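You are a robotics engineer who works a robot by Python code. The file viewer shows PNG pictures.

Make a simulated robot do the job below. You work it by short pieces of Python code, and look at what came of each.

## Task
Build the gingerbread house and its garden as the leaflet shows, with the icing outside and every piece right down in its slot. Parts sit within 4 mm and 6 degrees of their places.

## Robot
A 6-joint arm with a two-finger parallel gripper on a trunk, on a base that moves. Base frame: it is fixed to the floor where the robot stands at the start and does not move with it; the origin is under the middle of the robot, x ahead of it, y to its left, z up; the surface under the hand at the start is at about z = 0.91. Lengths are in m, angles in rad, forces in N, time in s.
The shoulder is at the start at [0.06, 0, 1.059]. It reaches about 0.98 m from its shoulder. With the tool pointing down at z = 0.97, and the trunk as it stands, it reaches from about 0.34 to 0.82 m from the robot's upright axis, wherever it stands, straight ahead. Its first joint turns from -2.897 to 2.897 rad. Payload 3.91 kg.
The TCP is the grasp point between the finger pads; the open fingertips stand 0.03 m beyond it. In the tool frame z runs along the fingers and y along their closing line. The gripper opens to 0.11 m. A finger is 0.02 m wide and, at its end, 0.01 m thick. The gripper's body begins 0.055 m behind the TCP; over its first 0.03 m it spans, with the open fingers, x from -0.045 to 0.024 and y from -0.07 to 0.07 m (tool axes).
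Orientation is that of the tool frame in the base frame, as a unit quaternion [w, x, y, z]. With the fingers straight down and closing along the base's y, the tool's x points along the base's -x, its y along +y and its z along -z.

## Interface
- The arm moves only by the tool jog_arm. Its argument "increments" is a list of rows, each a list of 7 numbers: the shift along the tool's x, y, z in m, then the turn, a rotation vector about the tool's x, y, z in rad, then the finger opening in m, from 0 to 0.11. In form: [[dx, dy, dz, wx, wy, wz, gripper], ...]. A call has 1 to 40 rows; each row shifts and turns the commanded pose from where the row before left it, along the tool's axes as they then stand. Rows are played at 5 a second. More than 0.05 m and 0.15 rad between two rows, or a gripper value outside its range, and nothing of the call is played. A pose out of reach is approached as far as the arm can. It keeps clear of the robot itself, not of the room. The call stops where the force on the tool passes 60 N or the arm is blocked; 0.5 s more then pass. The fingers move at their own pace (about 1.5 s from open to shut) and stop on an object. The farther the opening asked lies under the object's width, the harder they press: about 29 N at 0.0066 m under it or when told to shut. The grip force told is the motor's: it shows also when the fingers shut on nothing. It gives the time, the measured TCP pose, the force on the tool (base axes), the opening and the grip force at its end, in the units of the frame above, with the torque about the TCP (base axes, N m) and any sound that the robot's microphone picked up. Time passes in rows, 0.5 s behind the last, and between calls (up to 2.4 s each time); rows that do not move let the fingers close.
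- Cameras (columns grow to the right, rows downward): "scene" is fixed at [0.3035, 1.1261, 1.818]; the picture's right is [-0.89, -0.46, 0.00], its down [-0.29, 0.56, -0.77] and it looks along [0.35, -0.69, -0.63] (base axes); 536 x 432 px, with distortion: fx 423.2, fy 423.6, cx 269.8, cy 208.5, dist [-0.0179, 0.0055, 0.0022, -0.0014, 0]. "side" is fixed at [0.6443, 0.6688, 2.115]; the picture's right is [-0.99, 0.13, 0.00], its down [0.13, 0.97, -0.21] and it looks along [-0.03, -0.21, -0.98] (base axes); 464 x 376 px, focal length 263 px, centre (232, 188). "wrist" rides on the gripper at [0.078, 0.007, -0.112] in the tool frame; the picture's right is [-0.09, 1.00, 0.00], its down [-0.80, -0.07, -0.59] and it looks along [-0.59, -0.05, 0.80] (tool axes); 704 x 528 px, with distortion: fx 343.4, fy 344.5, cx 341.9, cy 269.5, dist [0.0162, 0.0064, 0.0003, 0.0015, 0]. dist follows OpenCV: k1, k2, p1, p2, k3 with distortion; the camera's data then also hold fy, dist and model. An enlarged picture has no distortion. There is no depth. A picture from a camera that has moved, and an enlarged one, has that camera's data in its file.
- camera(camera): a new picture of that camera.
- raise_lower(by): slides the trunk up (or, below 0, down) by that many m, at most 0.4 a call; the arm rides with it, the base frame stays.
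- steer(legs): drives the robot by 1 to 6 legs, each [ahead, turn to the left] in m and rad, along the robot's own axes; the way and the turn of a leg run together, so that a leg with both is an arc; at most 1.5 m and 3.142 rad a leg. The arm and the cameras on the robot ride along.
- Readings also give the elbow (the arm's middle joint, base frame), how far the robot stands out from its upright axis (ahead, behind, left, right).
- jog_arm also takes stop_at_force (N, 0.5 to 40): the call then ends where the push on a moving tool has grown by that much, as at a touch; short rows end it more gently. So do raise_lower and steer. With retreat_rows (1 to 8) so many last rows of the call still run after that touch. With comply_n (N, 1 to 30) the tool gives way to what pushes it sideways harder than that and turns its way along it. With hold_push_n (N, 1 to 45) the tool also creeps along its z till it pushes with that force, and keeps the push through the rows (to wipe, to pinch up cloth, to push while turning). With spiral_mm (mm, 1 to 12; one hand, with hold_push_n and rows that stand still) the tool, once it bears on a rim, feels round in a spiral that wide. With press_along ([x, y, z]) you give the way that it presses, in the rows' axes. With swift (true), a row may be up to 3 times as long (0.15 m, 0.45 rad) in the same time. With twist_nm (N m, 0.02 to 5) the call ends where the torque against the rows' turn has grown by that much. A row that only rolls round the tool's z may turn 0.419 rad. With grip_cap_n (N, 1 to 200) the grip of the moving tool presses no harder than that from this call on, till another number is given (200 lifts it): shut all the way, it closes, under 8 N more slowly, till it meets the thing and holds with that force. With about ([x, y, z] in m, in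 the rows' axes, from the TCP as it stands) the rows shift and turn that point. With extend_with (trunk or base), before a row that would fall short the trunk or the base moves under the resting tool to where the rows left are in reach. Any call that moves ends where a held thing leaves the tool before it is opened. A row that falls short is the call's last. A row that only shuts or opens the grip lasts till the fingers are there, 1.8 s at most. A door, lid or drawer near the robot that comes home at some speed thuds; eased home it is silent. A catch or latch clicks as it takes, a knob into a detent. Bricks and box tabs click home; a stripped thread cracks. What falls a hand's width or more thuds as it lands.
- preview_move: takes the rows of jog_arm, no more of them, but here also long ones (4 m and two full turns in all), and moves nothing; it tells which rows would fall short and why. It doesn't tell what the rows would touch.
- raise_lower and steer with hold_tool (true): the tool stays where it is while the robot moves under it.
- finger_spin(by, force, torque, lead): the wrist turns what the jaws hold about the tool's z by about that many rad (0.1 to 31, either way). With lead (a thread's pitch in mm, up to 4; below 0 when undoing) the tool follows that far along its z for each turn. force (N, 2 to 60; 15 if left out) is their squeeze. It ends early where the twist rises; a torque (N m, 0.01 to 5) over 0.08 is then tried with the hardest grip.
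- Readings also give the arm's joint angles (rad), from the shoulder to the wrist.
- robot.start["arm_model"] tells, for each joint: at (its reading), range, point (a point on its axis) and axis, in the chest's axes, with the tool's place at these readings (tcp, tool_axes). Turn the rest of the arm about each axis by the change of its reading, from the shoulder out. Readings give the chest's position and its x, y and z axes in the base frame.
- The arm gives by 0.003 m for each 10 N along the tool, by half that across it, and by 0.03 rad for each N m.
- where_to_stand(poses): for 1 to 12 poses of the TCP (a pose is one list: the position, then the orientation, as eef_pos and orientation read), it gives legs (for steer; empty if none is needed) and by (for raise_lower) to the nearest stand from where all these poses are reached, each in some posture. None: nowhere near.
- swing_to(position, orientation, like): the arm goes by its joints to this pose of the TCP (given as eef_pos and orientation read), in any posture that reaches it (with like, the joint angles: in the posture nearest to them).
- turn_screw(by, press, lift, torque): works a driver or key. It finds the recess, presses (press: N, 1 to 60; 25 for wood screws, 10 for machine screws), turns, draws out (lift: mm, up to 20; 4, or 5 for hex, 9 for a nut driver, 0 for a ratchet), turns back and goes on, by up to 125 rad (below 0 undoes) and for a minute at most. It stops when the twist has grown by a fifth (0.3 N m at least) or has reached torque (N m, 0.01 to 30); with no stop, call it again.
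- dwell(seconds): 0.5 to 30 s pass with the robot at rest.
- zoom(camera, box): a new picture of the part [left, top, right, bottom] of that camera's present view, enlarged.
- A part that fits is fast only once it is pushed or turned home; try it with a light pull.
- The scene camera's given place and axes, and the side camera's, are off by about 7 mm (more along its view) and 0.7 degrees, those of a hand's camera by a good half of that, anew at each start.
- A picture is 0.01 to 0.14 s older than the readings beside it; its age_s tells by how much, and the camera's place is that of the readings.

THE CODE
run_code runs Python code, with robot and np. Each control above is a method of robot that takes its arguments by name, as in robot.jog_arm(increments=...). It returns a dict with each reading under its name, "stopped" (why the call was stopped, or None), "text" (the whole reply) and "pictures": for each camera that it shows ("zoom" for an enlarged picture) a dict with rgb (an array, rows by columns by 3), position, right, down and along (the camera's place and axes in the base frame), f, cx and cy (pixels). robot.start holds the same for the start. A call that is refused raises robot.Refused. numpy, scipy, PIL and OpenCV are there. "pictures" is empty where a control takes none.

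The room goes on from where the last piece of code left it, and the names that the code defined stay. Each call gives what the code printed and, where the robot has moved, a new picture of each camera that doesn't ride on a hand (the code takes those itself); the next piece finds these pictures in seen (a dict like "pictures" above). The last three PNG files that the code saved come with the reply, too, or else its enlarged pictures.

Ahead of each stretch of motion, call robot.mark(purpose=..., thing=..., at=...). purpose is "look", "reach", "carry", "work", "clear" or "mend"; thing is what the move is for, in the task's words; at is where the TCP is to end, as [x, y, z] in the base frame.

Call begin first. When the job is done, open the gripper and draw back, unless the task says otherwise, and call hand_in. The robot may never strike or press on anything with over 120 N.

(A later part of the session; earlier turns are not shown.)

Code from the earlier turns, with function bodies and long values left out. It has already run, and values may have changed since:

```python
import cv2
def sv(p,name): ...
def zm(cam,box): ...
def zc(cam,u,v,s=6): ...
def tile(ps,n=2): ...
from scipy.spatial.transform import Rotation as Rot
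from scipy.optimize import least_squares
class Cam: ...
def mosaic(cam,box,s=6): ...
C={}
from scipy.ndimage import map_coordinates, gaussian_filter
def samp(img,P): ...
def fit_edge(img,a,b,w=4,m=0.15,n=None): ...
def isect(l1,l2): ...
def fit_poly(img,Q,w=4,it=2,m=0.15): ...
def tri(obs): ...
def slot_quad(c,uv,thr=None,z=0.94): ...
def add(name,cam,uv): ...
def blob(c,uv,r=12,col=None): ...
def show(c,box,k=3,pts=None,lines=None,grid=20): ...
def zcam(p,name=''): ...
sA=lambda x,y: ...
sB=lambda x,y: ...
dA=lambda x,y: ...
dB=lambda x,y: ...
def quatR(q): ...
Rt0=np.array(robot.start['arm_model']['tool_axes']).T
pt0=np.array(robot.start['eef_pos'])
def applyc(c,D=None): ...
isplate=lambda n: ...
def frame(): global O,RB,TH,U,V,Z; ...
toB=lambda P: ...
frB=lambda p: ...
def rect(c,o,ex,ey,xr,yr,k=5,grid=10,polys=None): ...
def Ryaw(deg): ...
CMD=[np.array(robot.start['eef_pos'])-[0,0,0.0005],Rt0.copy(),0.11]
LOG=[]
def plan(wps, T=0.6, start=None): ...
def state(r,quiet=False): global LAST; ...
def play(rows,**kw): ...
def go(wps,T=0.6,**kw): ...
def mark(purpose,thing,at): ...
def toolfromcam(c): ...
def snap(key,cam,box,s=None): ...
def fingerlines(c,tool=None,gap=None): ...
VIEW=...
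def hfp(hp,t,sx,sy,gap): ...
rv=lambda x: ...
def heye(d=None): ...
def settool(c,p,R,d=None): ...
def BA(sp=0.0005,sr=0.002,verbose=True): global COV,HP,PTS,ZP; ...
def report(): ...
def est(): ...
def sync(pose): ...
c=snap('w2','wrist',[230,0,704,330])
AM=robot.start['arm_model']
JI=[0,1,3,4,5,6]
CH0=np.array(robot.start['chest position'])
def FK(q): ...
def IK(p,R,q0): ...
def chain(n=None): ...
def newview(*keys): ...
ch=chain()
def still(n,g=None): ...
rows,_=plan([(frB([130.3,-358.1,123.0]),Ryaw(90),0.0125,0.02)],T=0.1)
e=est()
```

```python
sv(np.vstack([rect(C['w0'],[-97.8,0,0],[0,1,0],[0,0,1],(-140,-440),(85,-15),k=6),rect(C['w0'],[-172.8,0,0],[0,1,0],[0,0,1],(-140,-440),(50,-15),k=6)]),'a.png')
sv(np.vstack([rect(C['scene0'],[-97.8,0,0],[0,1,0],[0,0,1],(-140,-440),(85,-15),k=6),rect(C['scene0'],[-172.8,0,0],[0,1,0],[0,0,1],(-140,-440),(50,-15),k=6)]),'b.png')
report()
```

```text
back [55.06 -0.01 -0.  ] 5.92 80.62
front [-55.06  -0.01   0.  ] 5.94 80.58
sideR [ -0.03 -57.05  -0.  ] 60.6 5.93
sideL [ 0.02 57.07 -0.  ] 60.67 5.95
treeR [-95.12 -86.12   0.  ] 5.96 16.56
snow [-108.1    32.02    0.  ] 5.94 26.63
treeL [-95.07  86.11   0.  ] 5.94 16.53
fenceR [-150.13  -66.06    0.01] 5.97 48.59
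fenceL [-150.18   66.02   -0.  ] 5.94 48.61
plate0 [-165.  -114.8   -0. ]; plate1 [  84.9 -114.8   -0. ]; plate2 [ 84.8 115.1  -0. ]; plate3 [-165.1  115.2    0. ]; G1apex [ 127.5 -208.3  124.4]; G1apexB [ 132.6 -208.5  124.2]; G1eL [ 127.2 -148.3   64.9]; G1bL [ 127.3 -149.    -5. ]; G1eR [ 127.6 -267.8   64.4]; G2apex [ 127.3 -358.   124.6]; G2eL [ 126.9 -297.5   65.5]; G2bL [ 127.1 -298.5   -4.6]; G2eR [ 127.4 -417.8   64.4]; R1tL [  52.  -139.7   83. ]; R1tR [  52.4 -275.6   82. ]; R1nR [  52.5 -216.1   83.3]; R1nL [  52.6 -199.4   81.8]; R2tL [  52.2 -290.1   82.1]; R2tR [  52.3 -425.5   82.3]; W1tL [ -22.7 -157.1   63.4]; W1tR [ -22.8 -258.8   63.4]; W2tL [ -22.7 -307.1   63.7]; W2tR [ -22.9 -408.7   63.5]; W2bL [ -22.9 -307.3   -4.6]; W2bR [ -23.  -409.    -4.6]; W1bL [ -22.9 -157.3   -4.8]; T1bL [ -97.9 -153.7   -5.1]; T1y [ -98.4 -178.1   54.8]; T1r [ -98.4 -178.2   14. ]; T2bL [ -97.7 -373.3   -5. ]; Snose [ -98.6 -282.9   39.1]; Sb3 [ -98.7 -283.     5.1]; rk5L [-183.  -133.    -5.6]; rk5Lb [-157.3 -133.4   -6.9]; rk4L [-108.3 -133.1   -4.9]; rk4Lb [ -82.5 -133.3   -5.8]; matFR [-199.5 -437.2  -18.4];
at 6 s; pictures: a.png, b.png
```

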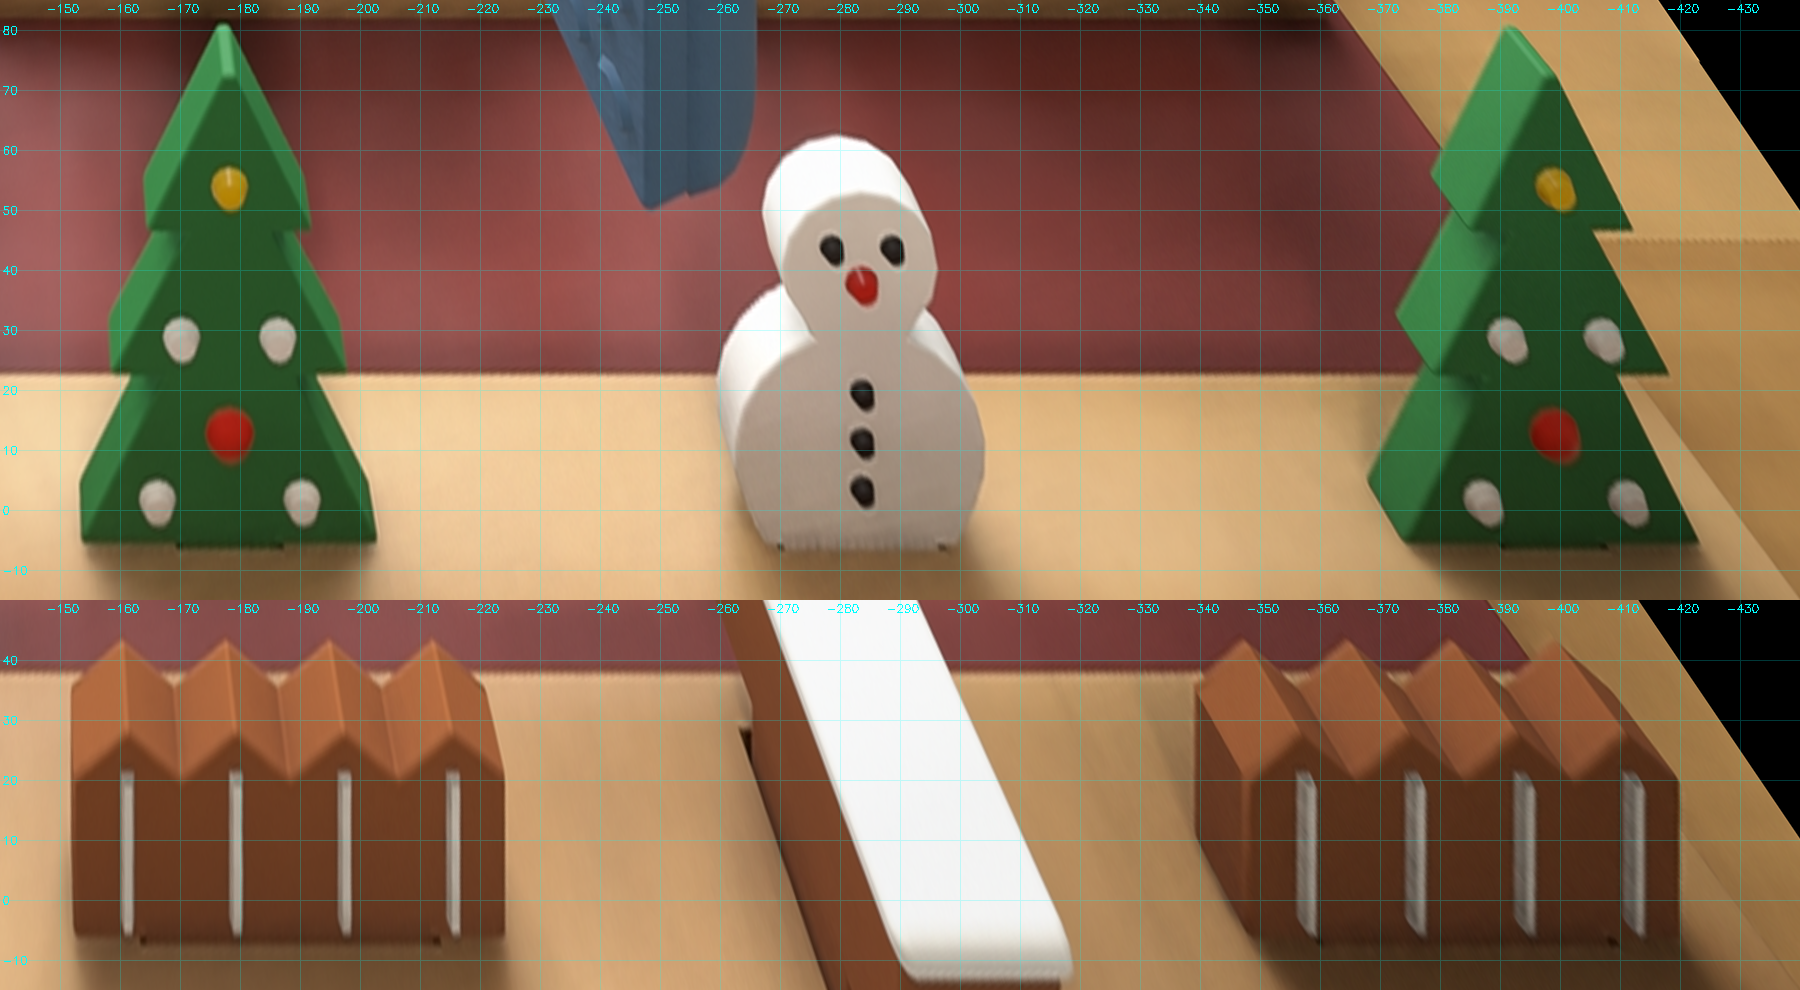

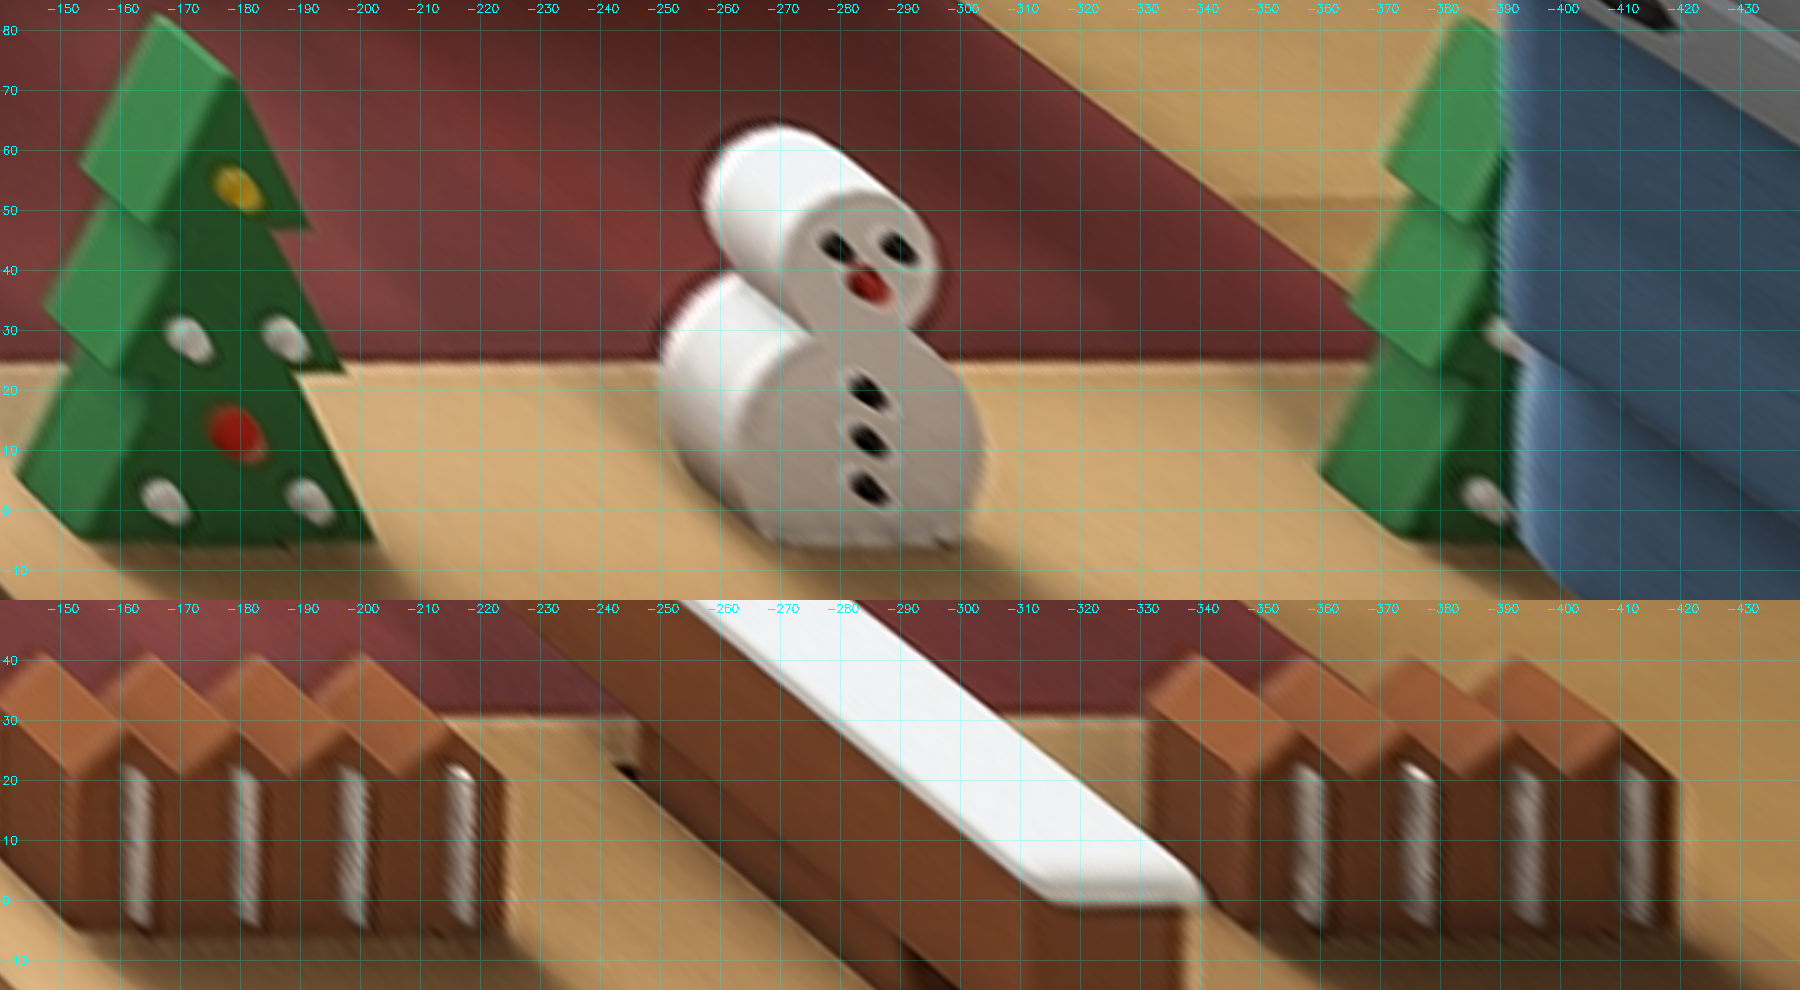

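```python
class Body:
    def __init__(s,polys,hx,p,R=np.eye(3),use=True):
        s.hx=hx; s.p=np.array(p,float); s.R=np.array(R,float); s.use=use; s.set(polys)
    def set(s,polys):
        s.polys=[np.array(q,float) for q in polys]; s.lo=s.polys[0].min(0)-1; s.hi=s.polys[0].max(0)+1; k=8
        m=np.zeros(tuple(((s.hi-s.lo)*k+2).astype(int)[::-1]),np.uint8)
        for i,q in enumerate(s.polys): cv2.fillPoly(m,[np.round((q-s.lo)*k).astype(np.int32)],1 if i==0 else 0)
        s.mask=cv2.erode(m,np.ones((3,3),np.uint8)); E=[]
        for q in s.polys:
            for i in range(len(q)):
                a,b,z=q[i],q[(i+1)%len(q)],q[i-1]
                for x in (-s.hx,s.hx): E.append((np.r_[x,a],np.r_[x,b]))
                d1,d2=(a-z)/np.linalg.norm(a-z),(b-a)/np.linalg.norm(b-a)
                if d1@d2<0.8: E.append((np.r_[-s.hx,a],np.r_[s.hx,a]))
        s.E=E; P=[];D=[]
        for a,b in E:
            L=np.linalg.norm(b-a)
            if L<2.5: continue
            n=max(2,int(L/(1.0 if L<8 else 2.5))); t=np.linspace(1,L-1,n)/L; P.append(a+t[:,None]*(b-a)); D.append(np.repeat([(b-a)/L],n,0))
        s.P=np.vstack(P); s.D=np.vstack(D)
    def w(s,P): return s.p+np.asarray(P,float)@s.R.T
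    def hits(s,P,c,n=80):
        a=(P-s.p)@s.R; d=(c-s.p)@s.R-a; L=np.linalg.norm(d,axis=1); d=d/L[:,None]+1e-12
        lo=np.r_[-s.hx+0.02,s.lo]; hi=np.r_[s.hx-0.02,s.hi]; t1=(lo-a)/d; t2=(hi-a)/d
        t0=np.minimum(t1,t2).max(1).clip(0); t9=np.minimum(np.maximum(t1,t2).min(1),L); ok=t9>t0; out=np.zeros(len(P),bool)
        if ok.any():
            t=t0[ok,None]+(t9-t0)[ok,None]*np.linspace(0,1,n)**1.5; q=a[ok,None,1:]+t[...,None]*d[ok,None,1:]; ij=np.round((q-s.lo)*8).astype(int)
            out[ok]=s.mask[ij[...,1].clip(0,s.mask.shape[0]-1),ij[...,0].clip(0,s.mask.shape[1]-1)].any(1)
        return out
def sym(h): 
    h=[tuple(x) for x in h]; return h+[(-y,z) for y,z in h[::-1] if abs(y)>1e-6]
def rc(y,z,w,h): return [(y-w/2,z-h/2),(y+w/2,z-h/2),(y+w/2,z+h/2),(y-w/2,z+h/2)]
r2=np.sqrt(.5); sl=lambda s,n:(s*r2+n*r2,129.6-s*r2+n*r2)
tab=lambda w,d=11,c=1.5:[(w/2-c,-d),(w/2,-d+c),(w/2,0)]
def gable(t): return [sym(t+[(59.6,0),(59.6,70),sl(58,0),sl(58,7.5),sl(56.5,9),sl(43.5,9),sl(42,7.5),sl(42,0),(0,129.6)])]
def wall(t): return [sym(t+[(50.8,0),(50.8,68.5)])]
roofp=[sym([(68,-99),(68,0),(9,0),(9,-16)]),rc(55,-49.7,8,17.8),rc(-55,-49.7,8,17.8)]
def tree(t): return [sym(t+[(25,0),(11,28),(20,28),(7,52),(14,52),(0,78)])]
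def snow(t): return [sym(t+[(16,0)]+[(20.8*np.cos(a),14.5+20.8*np.sin(a)) for a in np.radians([-20,0,20,40,65])]+[(13*np.cos(a),45+13*np.sin(a)) for a in np.radians([-30,-5,20,45,68,90])])]
def fence(t): return [sym(t+[(36,0),(36,26),(27,34),(18,26),(9,34),(0,26)])]
SLOT=dict(back=(55.06,0,6,80.6),front=(-55.06,0,6,80.6),sideR=(0,-57.05,60.6,6),sideL=(0,57.05,60.6,6),treeR=(-95.1,-86.1,6,16.6),snow=(-108.1,32.02,6,26.6),treeL=(-95.1,86.1,6,16.6),fenceR=(-150.15,-66.05,6,48.6),fenceL=(-150.15,66.03,6,48.6))
RUP=np.array([[0,1,0],[0,0,1],[1,0,0]],float)
BD=dict(plate=Body([rc(-40.1,0.15,249.9,229.9)]+[rc(*v) for v in SLOT.values()],8,[0,0,-8],RUP),
G1=Body(gable(tab(80)),2.5,[129.9,-208.2,-5]),G2=Body(gable(tab(80)),2.5,[129.8,-358,-5]),
R1=Body(roofp,2.5,[54.8,-207.9,82]),R2=Body(roofp,2.5,[54.8,-357.9,82]),
W1=Body(wall(tab(60)),2.5,[-20.3,-208,-5]),W2=Body(wall(tab(60)),2.5,[-20.3,-358,-5]),
T1=Body(tree(tab(16)),2.5,[-95.3,-178.1,-5]),T2=Body(tree(tab(16)),2.5,[-95.3,-398,-5]),S=Body(snow(tab(26)),2.5,[-95.3,-283,-5]),
F1=Body(fence(tab(48)),2.5,[-170.3,-188,-5]),F2=Body(fence(tab(48)),2.5,[-170.3,-383,-5]))
k=BD['plate'].P[:,0]>7.9; BD['plate'].P=BD['plate'].P[k]; BD['plate'].D=BD['plate'].D[k]
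for i,u in enumerate([129.9,54.8,-20.3,-95.3,-170.3]): BD[f'rk{i}']=Body([rc(u,-283,26,300)],6,[0,0,-10.6],RUP,use=False)
BD['CHo']=Body([rc(0,20,28,50)],19,[-170.3,-283,0],use=False)
def toolB(t): return toB(t[0]),RB.T@t[1]
def handbodies(t,gap):
    p,R=toolB(t); g=gap*500; H=[]
    for s in (-1,1): H.append(Body([[(s*y,z) for y,z in [(g-.8,31),(g+11.5,31),(g+11.5,8),(g+17,8),(g+17,-55),(g-.8,-55)]]],11,p,R,False))
    H.append(Body([rc(0,-88,146,70)],25,p,R,False)); H.append(Body([rc(0,-85,40,55)],12,p+R@[-35,0,0],R,False)); H.append(Body([rc(0,-180,90,140)],45,p,R,False))
    return H
def visible(c,b,extra=True):
    P=b.w(b.P); cc=toB(c.pos); uv=c.proj(frB(P)); h,w=c.img.shape[:2]
    ok=(uv[:,0]>25)&(uv[:,1]>25)&(uv[:,0]<w-40)&(uv[:,1]<h-25)&((frB(P)-c.pos)@c.R[:,2]>0.01)
    if not hasattr(c,'hb'): c.hb=handbodies(c.tool,c.gap)
    for o in list(BD.values())+c.hb:
        if ok.any(): ok[ok]&=~o.hits(P[ok],cc)
    return ok
def measure(c,P,D,w):
    uv=c.proj(frB(P)); t=c.proj(frB(P+D*0.5))-uv; tn=np.linalg.norm(t,axis=1); t/=tn[:,None]+1e-9; n=np.c_[-t[:,1],t[:,0]]
    os_=np.arange(-w-1.5,w+1.51,0.25)
    if not hasattr(c,'f32'): c.f32=cv2.GaussianBlur(c.img.astype(np.float32),(0,0),0.7)
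    v=0
    for a in (-1.5,0,1.5):
        Q=(uv[:,None]+os_[None,:,None]*n[:,None]+a*t[:,None]).astype(np.float32); v=v+cv2.remap(c.f32,Q[...,0],Q[...,1],cv2.INTER_LINEAR)/3
    g=np.linalg.norm(gaussian_filter(v,(0,2,0),order=(0,1,0)),axis=2)*4
    pk=np.zeros_like(g,bool); pk[:,1:-1]=(g[:,1:-1]>=g[:,:-2])&(g[:,1:-1]>g[:,2:]); pk&=(np.abs(os_)<=w)&(g>3)
    sc=np.where(pk,np.sqrt(g)*np.exp(-0.5*(os_/(0.8*w))**2),0); k=sc.argmax(1).clip(1,len(os_)-2); i=np.arange(len(P)); ok=sc[i,k]>0
    dk=0.5*(g[i,k-1]-g[i,k+1])/np.minimum(g[i,k-1]-2*g[i,k]+g[i,k+1],-1e-6)
    return uv+n*(os_[k]+0.25*dk.clip(-1,1))[:,None],n,ok*np.minimum(g[i,k]/12,1)
def locate(c,skip=(),only=None,ws=(12,7,4,3)):
    # wrist camera pose from static bodies
    p0,R0=c.tool; x=np.zeros(6); P=[];D=[]
    for n,b in BD.items():
        if b.use and n not in skip and (only is None or n in only): ok=visible(c,b); P.append(b.w(b.P[ok])); D.append(b.D[ok]@b.R.T)
    P=np.vstack(P);D=np.vstack(D); Pw=frB(P)
    for w in ws:
        m,n,wt=measure(c,P,D,w)
        def res(x):
            settool(c,p0+x[:3]/1000,rv(x[3:]/1000)@R0); e=((c.proj(Pw)-m)*n).sum(1); s=w/4
            return np.r_[wt*np.sign(e)*s*np.sqrt(np.log1p((e/s)**2))/2,x[:3]/0.5,x[3:]/2]
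        s=least_squares(res,x); x=s.x; res(x)
    e=((c.proj(Pw)-m)*n).sum(1)[wt>0]
    print('   locate n',len(P),len(e),'med',np.median(np.abs(e)).round(2),'tool',toB(c.tool[0]).round(2),'d',(x[:3]@RB).round(2),(x[3:]@RB).round(1),'vs cmd',((c.tool[0]-CMD[0])@RB*1000).round(2),(Rot.from_matrix(c.tool[1]@CMD[1].T).as_rotvec()@RB*1000).round(1))
    return c.tool
def fitbody(name,cams,sp=1.0,sr=10,ws=(10,6,4,3),sel=None):
    b=BD[name]; p0,R0=b.p.copy(),b.R.copy(); x=np.zeros(6)
    for w in ws:
        M=[]
        for c in cams:
            ok=visible(c,b)
            if sel is not None: ok&=sel(b.P)
            if ok.sum()>1: ww=w if c.name=='wrist' else max(w/2.5,1.6); M.append((c,b.P[ok],ww,*measure(c,b.w(b.P[ok]),b.D[ok]@b.R.T,ww)))
        def res(x):
            b.p=p0+x[:3]; b.R=rv(x[3:]/1000)@R0; r=[x[:3]/sp,x[3:]/sr]
            for c,P,ww,m,n,wt in M:
                e=((c.proj(frB(b.w(P)))-m)*n).sum(1); s=ww/3; r.append(wt*np.sign(e)*s*np.sqrt(np.log1p((e/s)**2))/(2.5 if c.name=='wrist' else 1))
            return np.concatenate(r)
        s=least_squares(res,x); x=s.x; res(x)
    sd=np.sqrt(np.diag(np.linalg.inv(s.jac.T@s.jac)))
    print('   fit',name,b.p.round(2),'ypr',Rot.from_matrix(b.R).as_euler('ZYX',degrees=True).round(2),'d',x.round(1),'sd',sd[:3].round(2),[(c.name,int((wt>0).sum()),len(P),float(np.median(np.abs(((c.proj(frB(b.w(P)))-m)*n).sum(1)[wt>0])).round(2)) if (wt>0).any() else None) for c,P,ww,m,n,wt in M])
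def overlay(c,names=None,box=None,k=1):
    pts=[]
    for n,b in BD.items():
        if b.use and (names is None or n in names): ok=visible(c,b); pts+=list(c.proj(frB(b.w(b.P[ok]))))
    box=box or [0,0,c.img.shape[1],c.img.shape[0]]; im=show(c,box,k,grid=100)
    for p in pts: cv2.circle(im,tuple(int(x) for x in np.round((p-box[:2])*k*16)),14,(0,255,255),-1,cv2.LINE_AA,4)
    return im
for n in ['G1','G2','R1','R2','W1','W2','T1','T2','S','F1','F2']: fitbody(n,[C[k] for k in ['scene0','side0','w0','w1','w2']],ws=(5,4,3))
for k in ['w1','w2']: locate(C[k])
c=snap('w3','wrist',[230,0,704,330]); settool(c,*e); locate(c)
sv(overlay(c),'a.png'); sv(overlay(C['scene0'],box=[380,50,1200,720],k=2),'b.png')
```

```text
fit G1 [ 129.94 -208.14   -5.09] ypr [-0.07  0.04 -0.01] d [ 0.   0.1 -0.1 -0.3  0.6 -1.2] sd [0.12 0.2  0.12] [('scene', 265, 265, 0.34), ('side', 293, 299, 0.38), ('wrist', 82, 84, 2.44), ('wrist', 23, 28, 0.42)]
   fit G2 [ 129.88 -358.26   -5.01] ypr [ 0.02  0.19 -0.03] d [ 0.1 -0.3 -0.  -0.5  3.4  0.4] sd [0.07 0.11 0.08] [('scene', 256, 262, 0.36), ('side', 291, 299, 0.43), ('wrist', 245, 293, 1.77), ('wrist', 196, 294, 0.74)]
   fit R1 [  54.92 -208.13   82.16] ypr [ 0.06 -0.08 -0.08] d [ 0.1 -0.2  0.2 -1.4 -1.4  1. ] sd [0.07 0.1  0.11] [('scene', 299, 302, 0.37), ('side', 271, 291, 0.34), ('wrist', 59, 59, 0.4), ('wrist', 45, 47, 0.38), ('wrist', 75, 75, 1.41)]
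   fit R2 [  54.83 -357.8    82.37] ypr [-0.09 -0.12 -0.09] d [ 0.   0.1  0.4 -1.7 -2.1 -1.6] sd [0.03 0.04 0.06] [('scene', 283, 297, 0.33), ('side', 257, 264, 0.39), ('wrist', 100, 100, 0.88), ('wrist', 253, 299, 0.65), ('wrist', 239, 291, 0.66)]
   fit W1 [ -20.09 -208.12   -4.95] ypr [-0.19  0.05 -0.12] d [ 0.2 -0.1  0.  -2.1  0.9 -3.3] sd [0.14 0.15 0.11] [('scene', 171, 171, 0.43), ('side', 170, 171, 0.38), ('wrist', 126, 126, 0.7), ('wrist', 78, 83, 0.44), ('wrist', 38, 38, 1.63)]
   fit W2 [ -20.04 -358.2    -4.69] ypr [-0.29 -0.11 -0.13] d [ 0.3 -0.2  0.3 -2.3 -2.  -5.1] sd [0.1  0.06 0.07] [('scene', 176, 176, 0.4), ('side', 176, 176, 0.27), ('wrist', 94, 94, 0.93), ('wrist', 122, 182, 0.63), ('wrist', 123, 182, 0.51)]
   fit T1 [ -95.22 -178.03   -5.3 ] ypr [0.   0.31 0.5 ] d [ 0.1  0.1 -0.3  8.7  5.5 -0. ] sd [0.11 0.15 0.17] [('scene', 122, 130, 0.47), ('side', 144, 147, 0.25), ('wrist', 156, 161, 0.91), ('wrist', 31, 31, 0.55)]
   fit T2 [ -95.07 -398.13   -4.92] ypr [0.16 0.17 0.44] d [ 0.2 -0.1  0.1  7.7  3.1  2.8] sd [0.13 0.1  0.12] [('scene', 66, 69, 0.44), ('side', 132, 134, 0.27), ('wrist', 120, 129, 0.68), ('wrist', 70, 81, 1.1), ('wrist', 5, 6, 0.21)]
   fit S [ -95.12 -283.19   -4.01] ypr [-0.27 -0.06 -0.22] d [ 0.2 -0.2  1.  -3.9 -1.  -4.7] sd [0.11 0.11 0.07] [('scene', 185, 193, 0.53), ('side', 193, 198, 0.7), ('wrist', 180, 180, 1.01), ('wrist', 174, 193, 0.9), ('wrist', 171, 194, 0.74)]
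   fit F1 [-170.12 -188.04   -5.26] ypr [-0.11 -0.12 -0.  ] d [ 0.2 -0.  -0.3 -0.  -2.1 -1.9] sd [0.15 0.11 0.09] [('scene', 135, 136, 0.3), ('side', 124, 139, 0.46), ('wrist', 139, 139, 0.76), ('wrist', 70, 70, 1.0), ('wrist', 8, 8, 0.64)]
   fit F2 [-170.23 -383.46   -5.52] ypr [-0.2   0.14 -0.03] d [ 0.1 -0.5 -0.5 -0.6  2.5 -3.4] sd [0.16 0.2  0.22] [('scene', 101, 103, 0.25), ('side', 133, 139, 0.37), ('wrist', 139, 139, 0.35)]
   locate n 1363 1143 med 0.82 tool [ 128.86 -357.86  174.35] d [-0.24 -0.   -0.28] [0.6 0.  0.4] vs cmd [-1.44  0.24 51.35] [ 3.5  1.7 -3.5]
   locate n 1118 876 med 0.73 tool [ 127.44 -357.03  122.83] d [-0.   -0.01 -0.01] [-0.3 -0.3 -0.4] vs cmd [-2.86  1.07 -0.17] [-1.   1.1  1. ]
w3 tool from cam [ 128.79 -357.17  123.33] vs cmd [-1.51  0.93  0.33] [-1.2 -1.6  0.8] read-cam [ 1.17 -1.3  -0.02]
   locate n 1107 860 med 0.79 tool [ 128.97 -358.08  122.72] d [-0.41 -0.26 -0.59] [ 0.2 -0.4  0.6] vs cmd [-1.33  0.02 -0.28] [-0.6  0.2  1.3]
at 6 s; pictures: a.png, b.png
```

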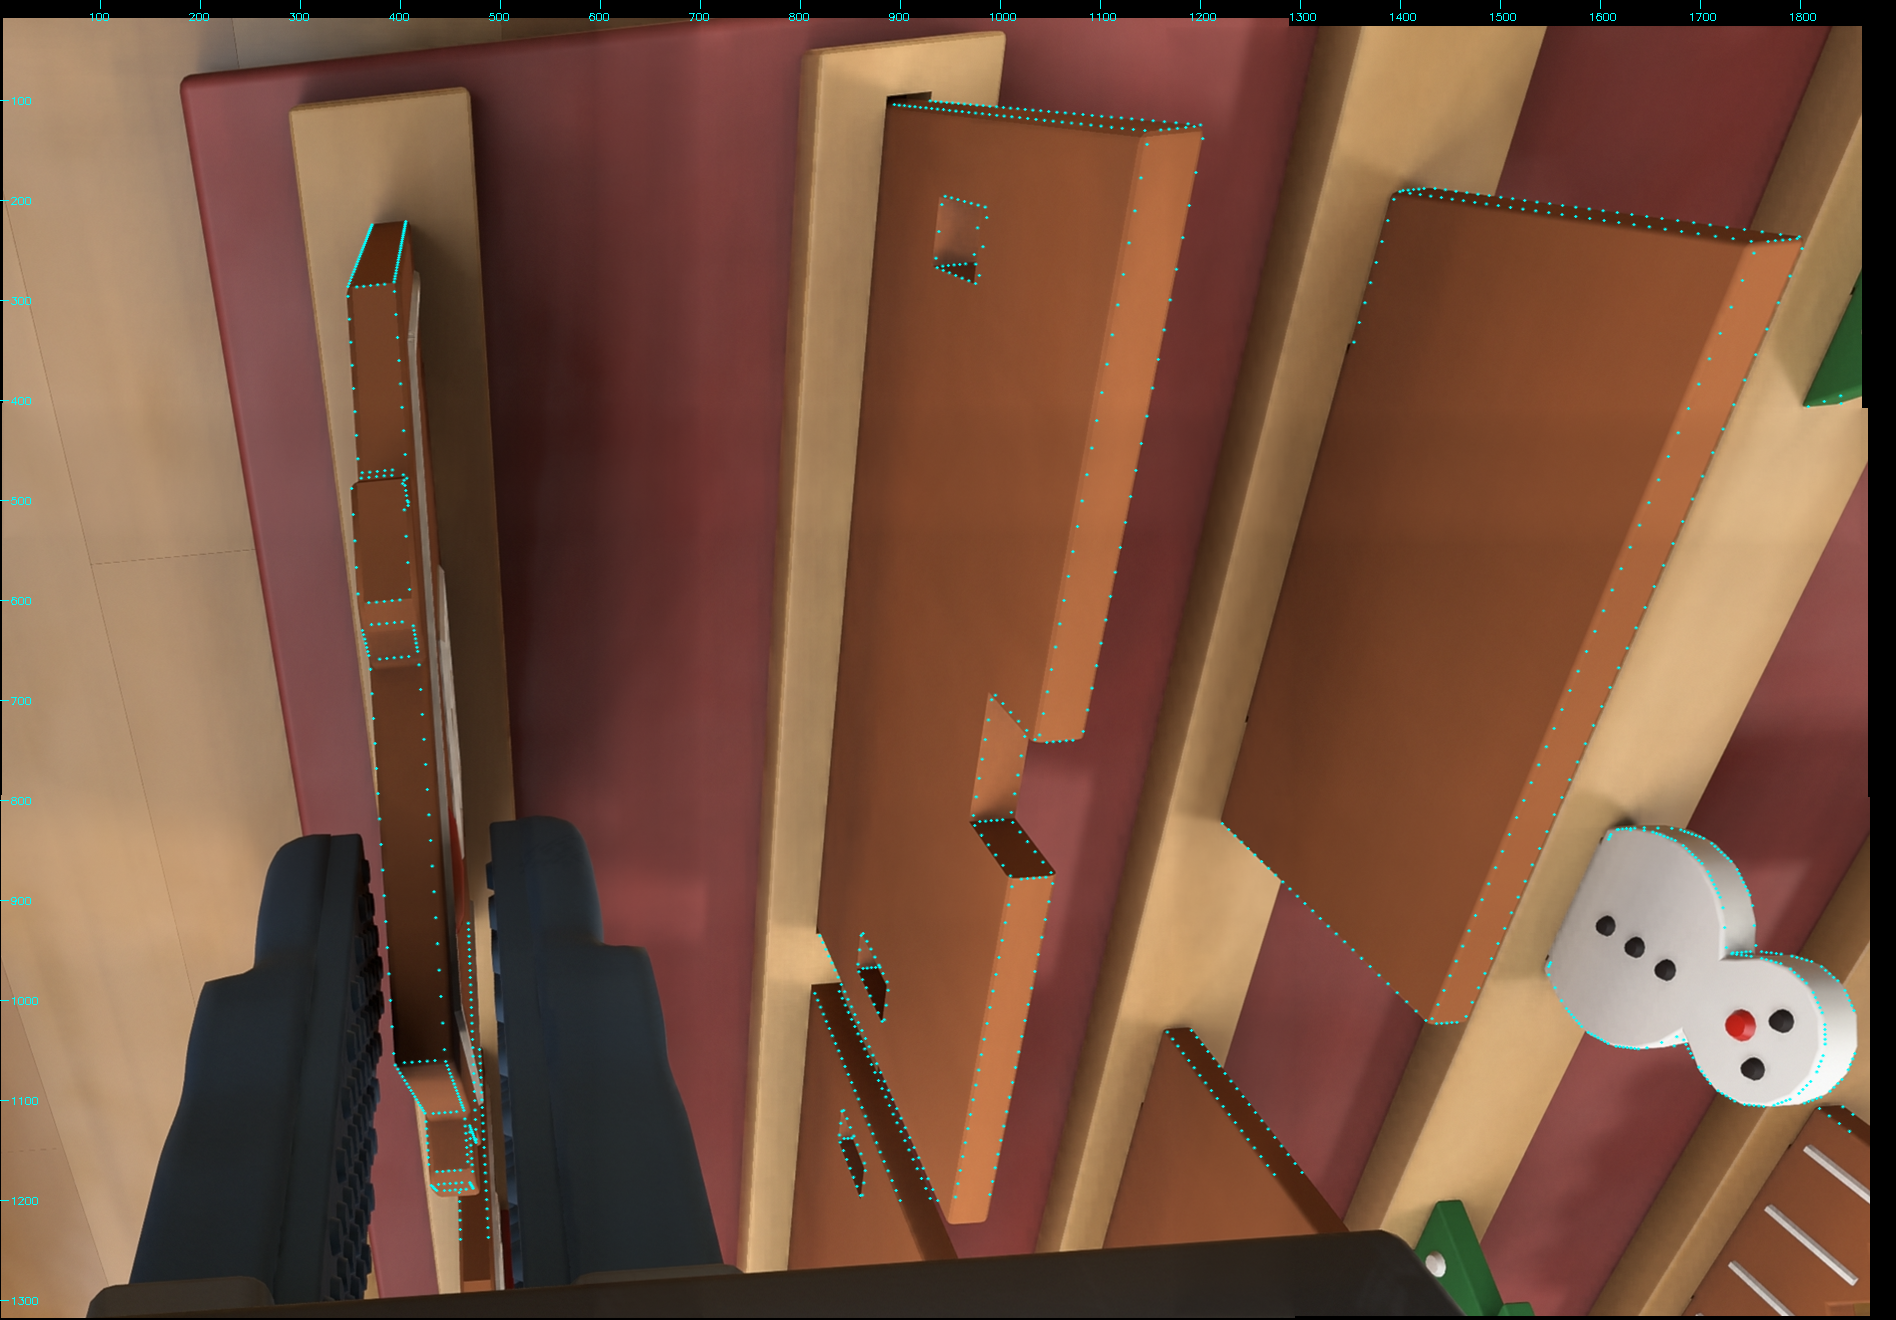

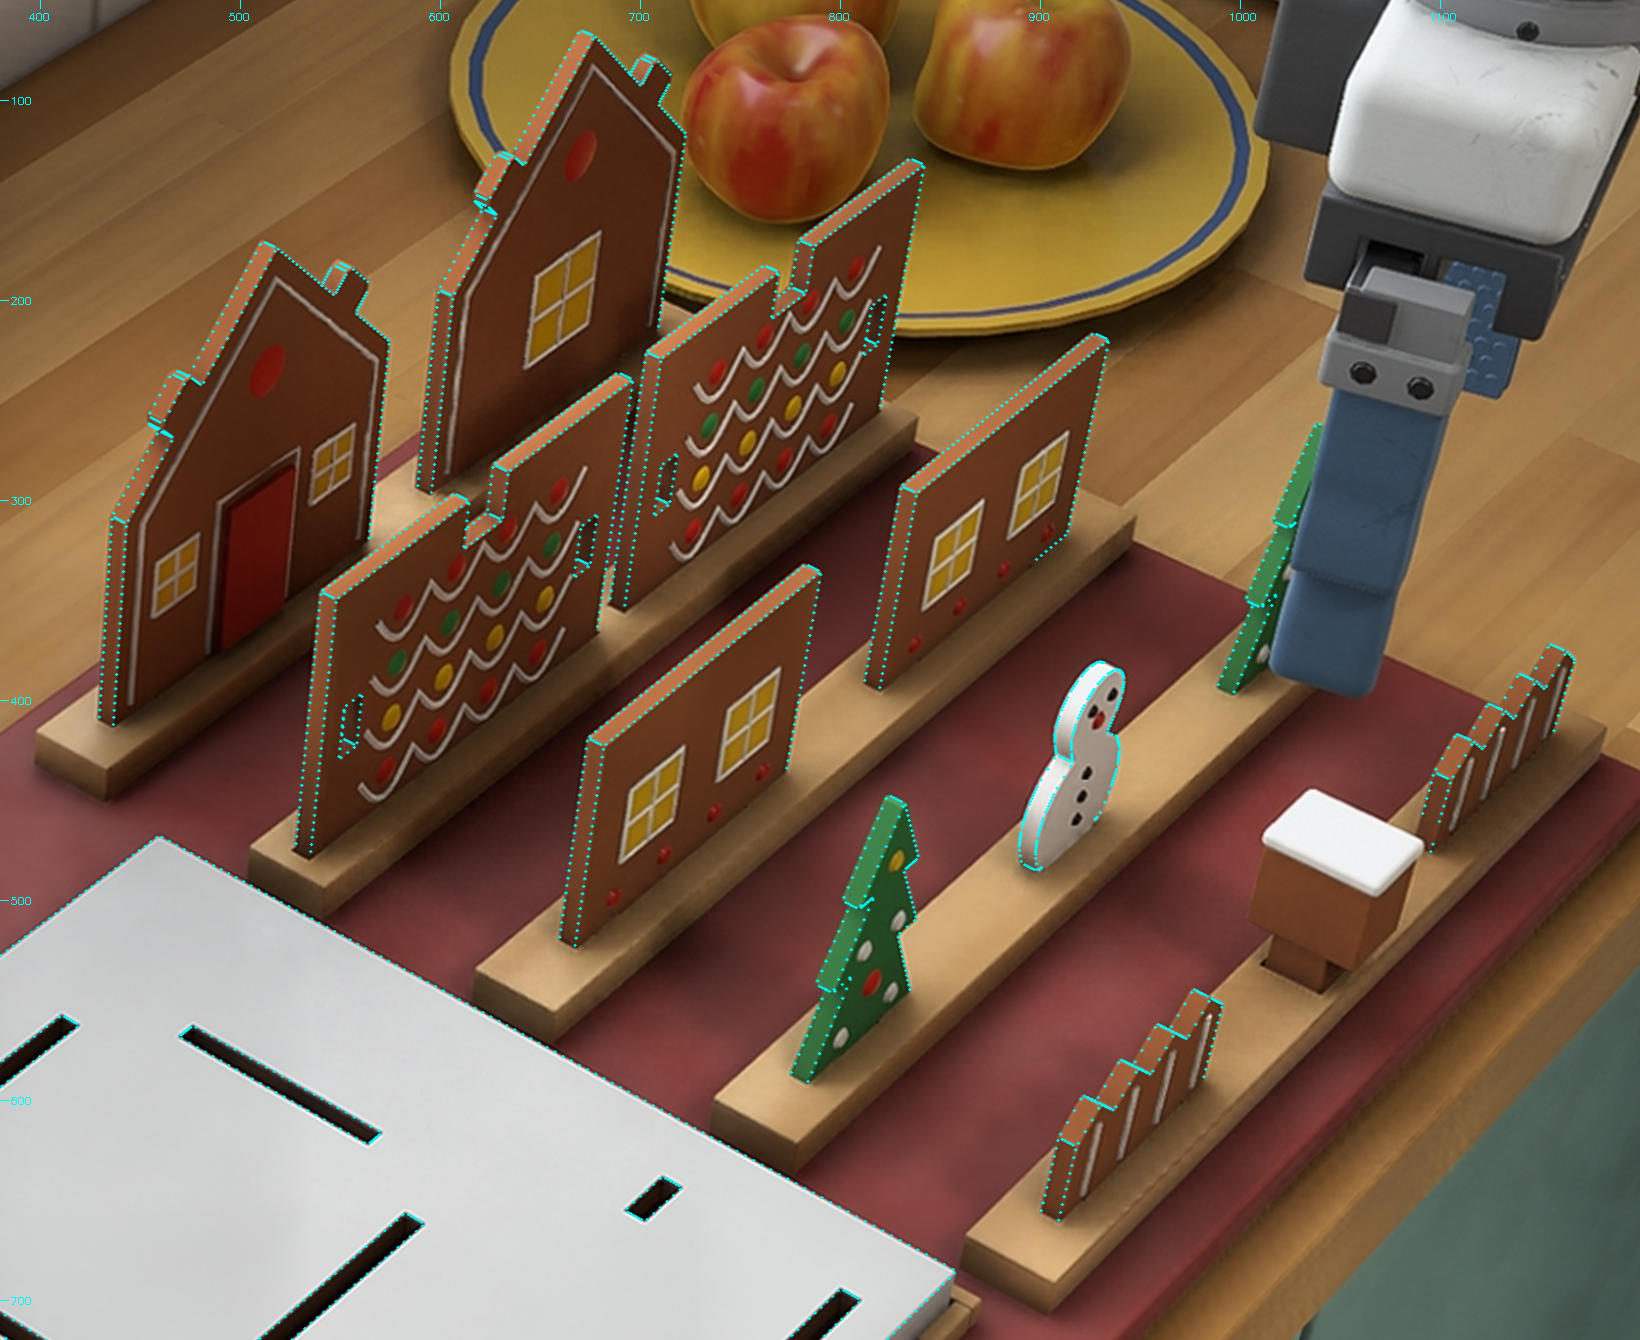

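```python
NOM=dict(G1=(129.9,-208.1,-5),G2=(129.9,-358.1,-5),R1=(54.87,-208.05,82.2),R2=(54.87,-358.0,82.2),W1=(-20.13,-208.1,-5),W2=(-20.13,-358.1,-5),T1=(-95.13,-178.1,-5),T2=(-95.13,-398.1,-5),S=(-95.13,-283.1,-4.2),F1=(-170.13,-188.1,-5.2),F2=(-170.15,-383.2,-5.2))
for n,p in NOM.items(): BD[n].p=np.array(p,float); BD[n].R=np.eye(3)
sync(C['w3'].tool)
def grip(target,R=None,g=0.0,**kw):
    rows,_=plan([(frB(target),R,None,0.02)],T=0.1)
    return play(rows+still(3,g),**kw)
grip([129.9,-358.1,122.7],Ryaw(90))
NS=[3]
def look(box=(130,0,704,330),skip=(),only=None,ws=(12,7,4,3)):
    e=est(); NS[0]+=1; c=mosaic('wrist',box,4); c.read=(np.array(LAST['eef_pos']),quatR(LAST['orientation'])); c.gap=LAST['finger_gap']; c.log=len(LOG); c.cmd=(CMD[0].copy(),CMD[1].copy()); C[f'w{NS[0]}']=c; settool(c,*e)
    if HELD: carry_update(c.tool)
    locate(c,skip=tuple(skip)+tuple(HELD),only=only,ws=ws)
    if HELD: carry_update(c.tool)
    return c
HELD={}
def hold(n,t):
    p,R=toolB(t); b=BD[n]; HELD.clear(); HELD[n]=(R.T@(b.p-p),R.T@b.R); print('   held',n,HELD[n][0].round(2),'normal',HELD[n][1][:,0].round(4),'up',HELD[n][1][:,2].round(4))
def carry_update(t):
    p,R=toolB(t)
    for n,(a,A) in HELD.items(): BD[n].p=p+R@a; BD[n].R=R@A
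c=look(box=(230,0,704,330),skip=['G2'])
def fixed(cam,centerB,t,half=(45,40)):
    c0=C[cam+'0']; l,tt={'scene':(222,125),'side':(178,62)}[cam]; uv=c0.proj(frB(centerB))/6+[l,tt]
    c=mosaic(cam,[int(uv[0]-half[0]),int(uv[1]-half[1]),int(uv[0]+half[0]),int(uv[1]+half[1])],6); applyc(c); c.tool=t; c.gap=LAST['finger_gap']; return c
s=fixed('scene',BD['G2'].p+[0,0,70],c.tool); d=fixed('side',BD['G2'].p+[0,0,70],c.tool,(38,31))
fitbody('G2',[c,s,d]); hold('G2',c.tool)
sv(overlay(c,box=[100,0,1000,1320]),'a.png'); sv(tile([overlay(s,k=2),overlay(d,k=2)]),'b.png')
```

```text
t 7.2 B [ 130.55 -358.73  124.11] err [ 0.65 -0.63  1.41] rot mrad [-0.4  2.8  0.7] F [-0.9  0.8  0.6] M [0.01 0.08 0.  ] gap 0.0049 28.6 stopped None
    {'mean force': [-0.56, 0.22, -0.05], "joints allow a turn about the tool's z of": [4.363, -1.396]}
   est [ 130.64 -357.6   123.42] vs cmd [0.74 0.5  0.72] [-0.5  2.3 -0. ]  cam-read [ 0.19  2.27 -1.36] [-0.3 -1.  -1.4]
   locate n 769 625 med 0.87 tool [ 130.21 -358.38  122.31] d [-0.43 -0.78 -1.12] [2.6 1.7 0.2] vs cmd [ 0.31 -0.28 -0.39] [2.1 4.  0.2]
   fit G2 [ 129.97 -358.08   -4.91] ypr [-0.09  0.3   0.  ] d [ 0.1  0.   0.1  0.1  5.2 -1.6] sd [0.09 0.15 0.12] [('wrist', 126, 173, 0.57), ('scene', 199, 204, 0.5), ('side', 163, 168, 0.38)]
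   held G2 [ -0.03  -0.27 127.21] normal [ 0.0018 -1.      0.0012] up [-0.002  -0.0012 -1.    ]
at 7 s; pictures: scene, side, a.png
```

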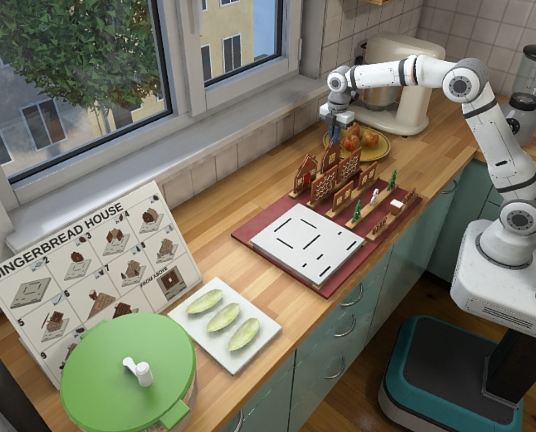

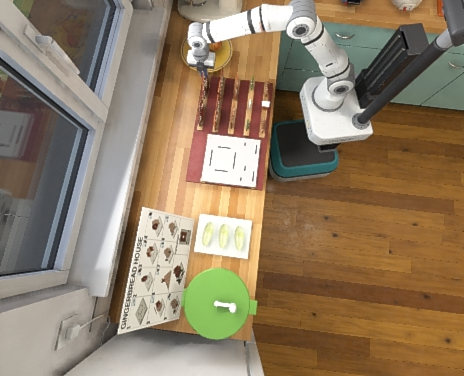

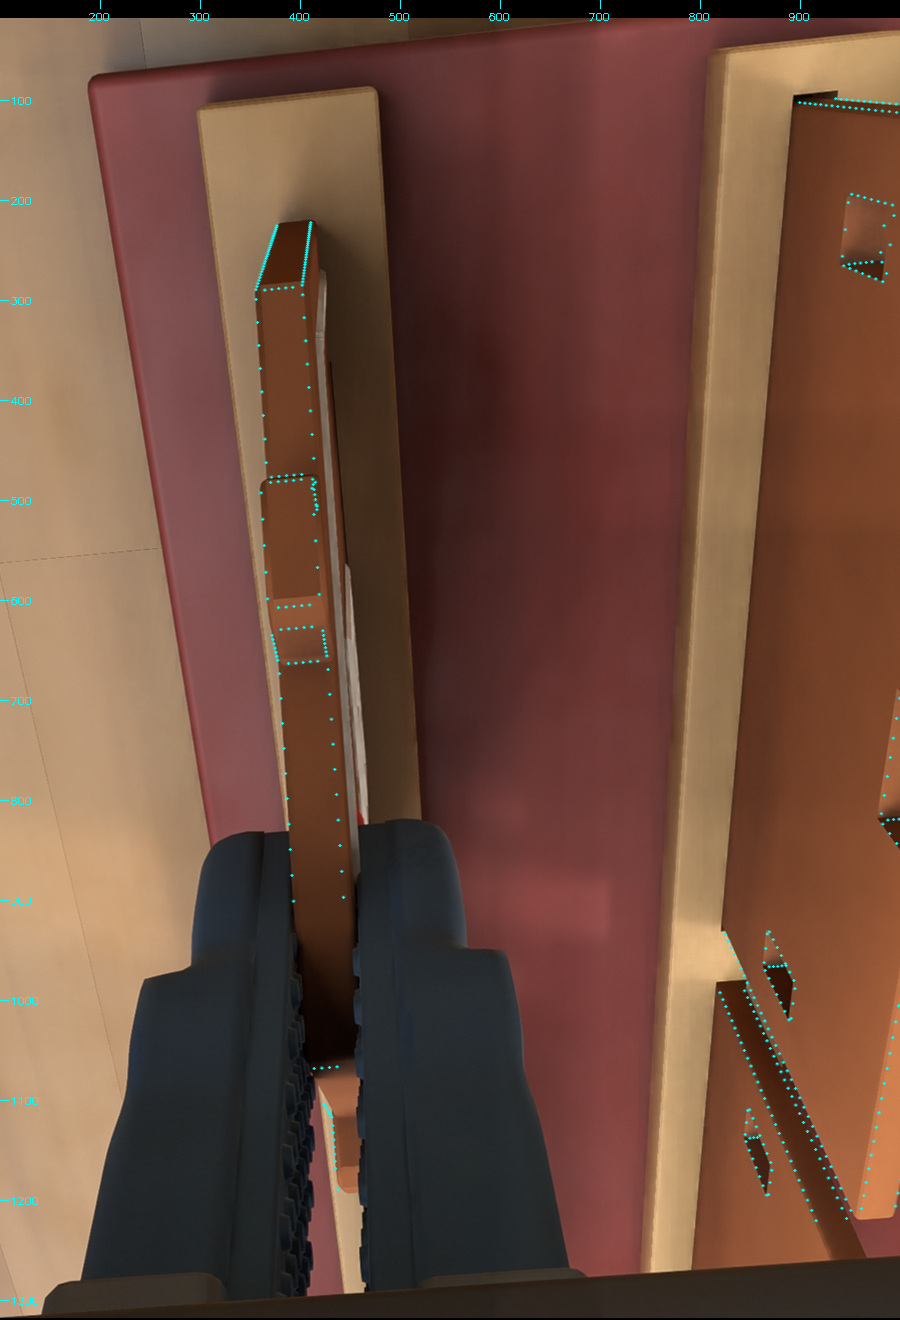

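```python
from scipy.spatial import cKDTree
def cloud(b,st=3):
    jj,ii=np.nonzero(b.mask[::8*st,::8*st]); q=b.lo+np.c_[ii,jj]*st
    xs=np.linspace(-b.hx,b.hx,max(2,int(2*b.hx/st)+1))
    return np.vstack([b.P]+[np.c_[np.full(len(q),x),q] for x in xs])
def clearance(poses,ignore=()):
    names=[n for n in BD if n not in HELD and n not in ignore]; cl=[BD[n].w(cloud(BD[n])) for n in names]; lab=np.concatenate([[i]*len(x) for i,x in enumerate(cl)]); T=cKDTree(np.vstack(cl)); out=[]
    for p,R,g in poses:
        pb,Rb=toolB((p,R)); s=''
        for n,(a,A) in HELD.items():
            d,i=T.query(pb+(a+cloud(BD[n])@A.T)@Rb.T,distance_upper_bound=60); k=d.argmin(); s+=f'{d[k]:.0f}{names[lab[i[k]]]}' if d[k]<60 else '-'
        H=np.vstack([h.w(cloud(h,4 if j<2 else 8)) for j,h in enumerate(handbodies((p,R),max(g,0.005)))]+[pb+(np.array([[x,y,z] for x in (60,80,105) for y in (-15,30) for z in (-100,-140)]))@Rb.T])
        d,i=T.query(H,distance_upper_bound=60); k=d.argmin(); s+='/'+(f'{d[k]:.0f}{names[lab[i[k]]]}' if d[k]<60 else '-'); out.append(s)
    print(len(poses),'rows; clear:',' '.join(out))
RZ=lambda d:Rot.from_euler('z',d,degrees=True).as_matrix()
def toolfor(pb,Rb):
    (n,(a,A)),=HELD.items(); R=Rb@A.T; return frB(np.array(pb,float)-R@a),RB@R
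def check(wps,T=0.6,ignore=()):
    rows,poses=plan(wps,T); clearance(poses,ignore); print(robot.preview_move(increments=rows[:40])['text']); return rows
sync(c.tool)
pH,RH=toolfor([55.06,0,17],RZ(180))
wps=[(CMD[0]+[0,0,0.02],None,0,0.05),(frB([122,-358,245]),None,0,0.2),(frB([75,-200,270]),Ryaw(0),0,0.2),(frB([55,-25,235]),Ryaw(-70),0,0.2),(pH+[0,0,0.025],RH,0,0.15),(pH,RH,0,0.06)]
rows=check(wps)
```

```text
33 rows; clear: 1rk0/60R2 1rk0/- 7rk0/- 30rk0/- 31G1/- 41G1/- 41G1/- 37G1/- 30G1/- 27G1/- 24G1/- 20G1/- 21G1/- 17G1/- 13G1/- 10G1/- 11G1/- 17G1/- 23G1/- 28G1/- 32G1/- 35G1/- 43G1/- 48R1/- 55R1/- 57R1/- -/- -/- 44plate/- 26plate/- 14plate/- 8plate/- 6plate/-
every row is in reach
at 7 s; pictures: scene, side
```

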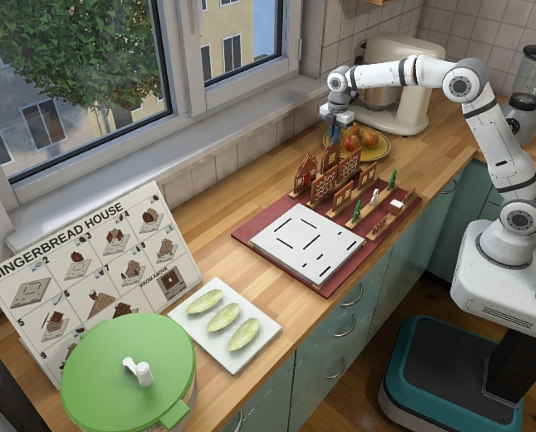

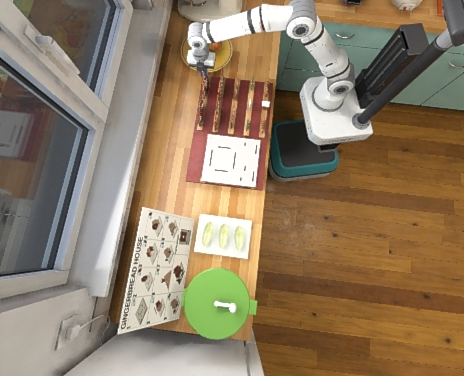

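```python
pH,RH=toolfor([55.06,0,19],RZ(180))
wps=[(CMD[0]+[0,0,0.02],None,0,0.05),(frB([120,-358,250]),None,0,0.2),(frB([55,-200,280]),Ryaw(0),0,0.2),(frB([50,-25,235]),Ryaw(-70),0,0.2),(pH+[0,0,0.025],RH,0,0.15),(pH,RH,0,0.06)]
rows=check(wps)
mark('carry','back gable wall',toolfor([55.06,0,0],RZ(180))[0])
play(rows)
c=look()
s=fixed('scene',BD['G2'].p+[0,0,55],c.tool); d=fixed('side',BD['G2'].p+[0,0,50],c.tool,(38,31))
print(BD['G2'].p); fitbody('G2',[c,s,d],sel=lambda P:P[:,2]>-0.1)
sv(overlay(c,k=0.7),'a.png'); sv(overlay(s,k=2),'b.png')
b=BD['G2']; sv(rect(s,b.w([2.5,0,0]),b.R[:,1],b.R[:,2],(-70,70),(20,-25),k=12,grid=5),'c.png')
```

```text
33 rows; clear: 1rk0/60R2 0rk0/- 7rk0/- 30rk0/- 31G1/- 42G1/- 44G1/- 42G1/- 36G1/- 33G1/- 32G1/- 30G1/- 26G1/- 23G1/- 22G1/- 24G1/- 27G1/- 29G1/- 33G1/- 38G1/- 43G1/- 41R1/- 42R1/- 45R1/- 52R1/- 55R1/- 60R1/- -/- 46plate/- 28plate/- 16plate/- 10plate/- 8plate/-
every row is in reach
t 14.1 B [ 58.3    2.56 147.91] err [2.81 2.27 1.69] rot mrad [-2.  -3.1 -1.1] F [ 0.1 -0.1 -1.3] M [ 0.01 -0.02 -0.01] gap 0.0049 28.9 stopped None
    {"joints allow a turn about the tool's z of": [0.698, -5.236]}
   est [ 57.83   3.09 147.58] vs cmd [2.34 2.8  1.37] [-1.7 -3.4 -1.5]  cam-read [-0.94  1.06 -0.65] [ 0.6 -0.6 -0.9]
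   locate n 342 340 med 0.35 tool [ 57.54   2.64 146.81] d [-0.29 -0.45 -0.77] [-2.3  0.4  0.1] vs cmd [2.05 2.35 0.6 ] [-4.1 -3.1 -1.5]
[57.5017  1.8315 19.603 ]
   fit G2 [57.02  1.99 19.09] ypr [179.93  -0.05   0.33] d [-0.5  0.2 -0.5 -1.8  3.9  0.2] sd [0.08 0.09 0.11] [('wrist', 152, 189, 0.78), ('scene', 237, 246, 0.45), ('side', 162, 167, 0.41)]
at 14 s; pictures: scene, side, a.png, b.png, c.png
```

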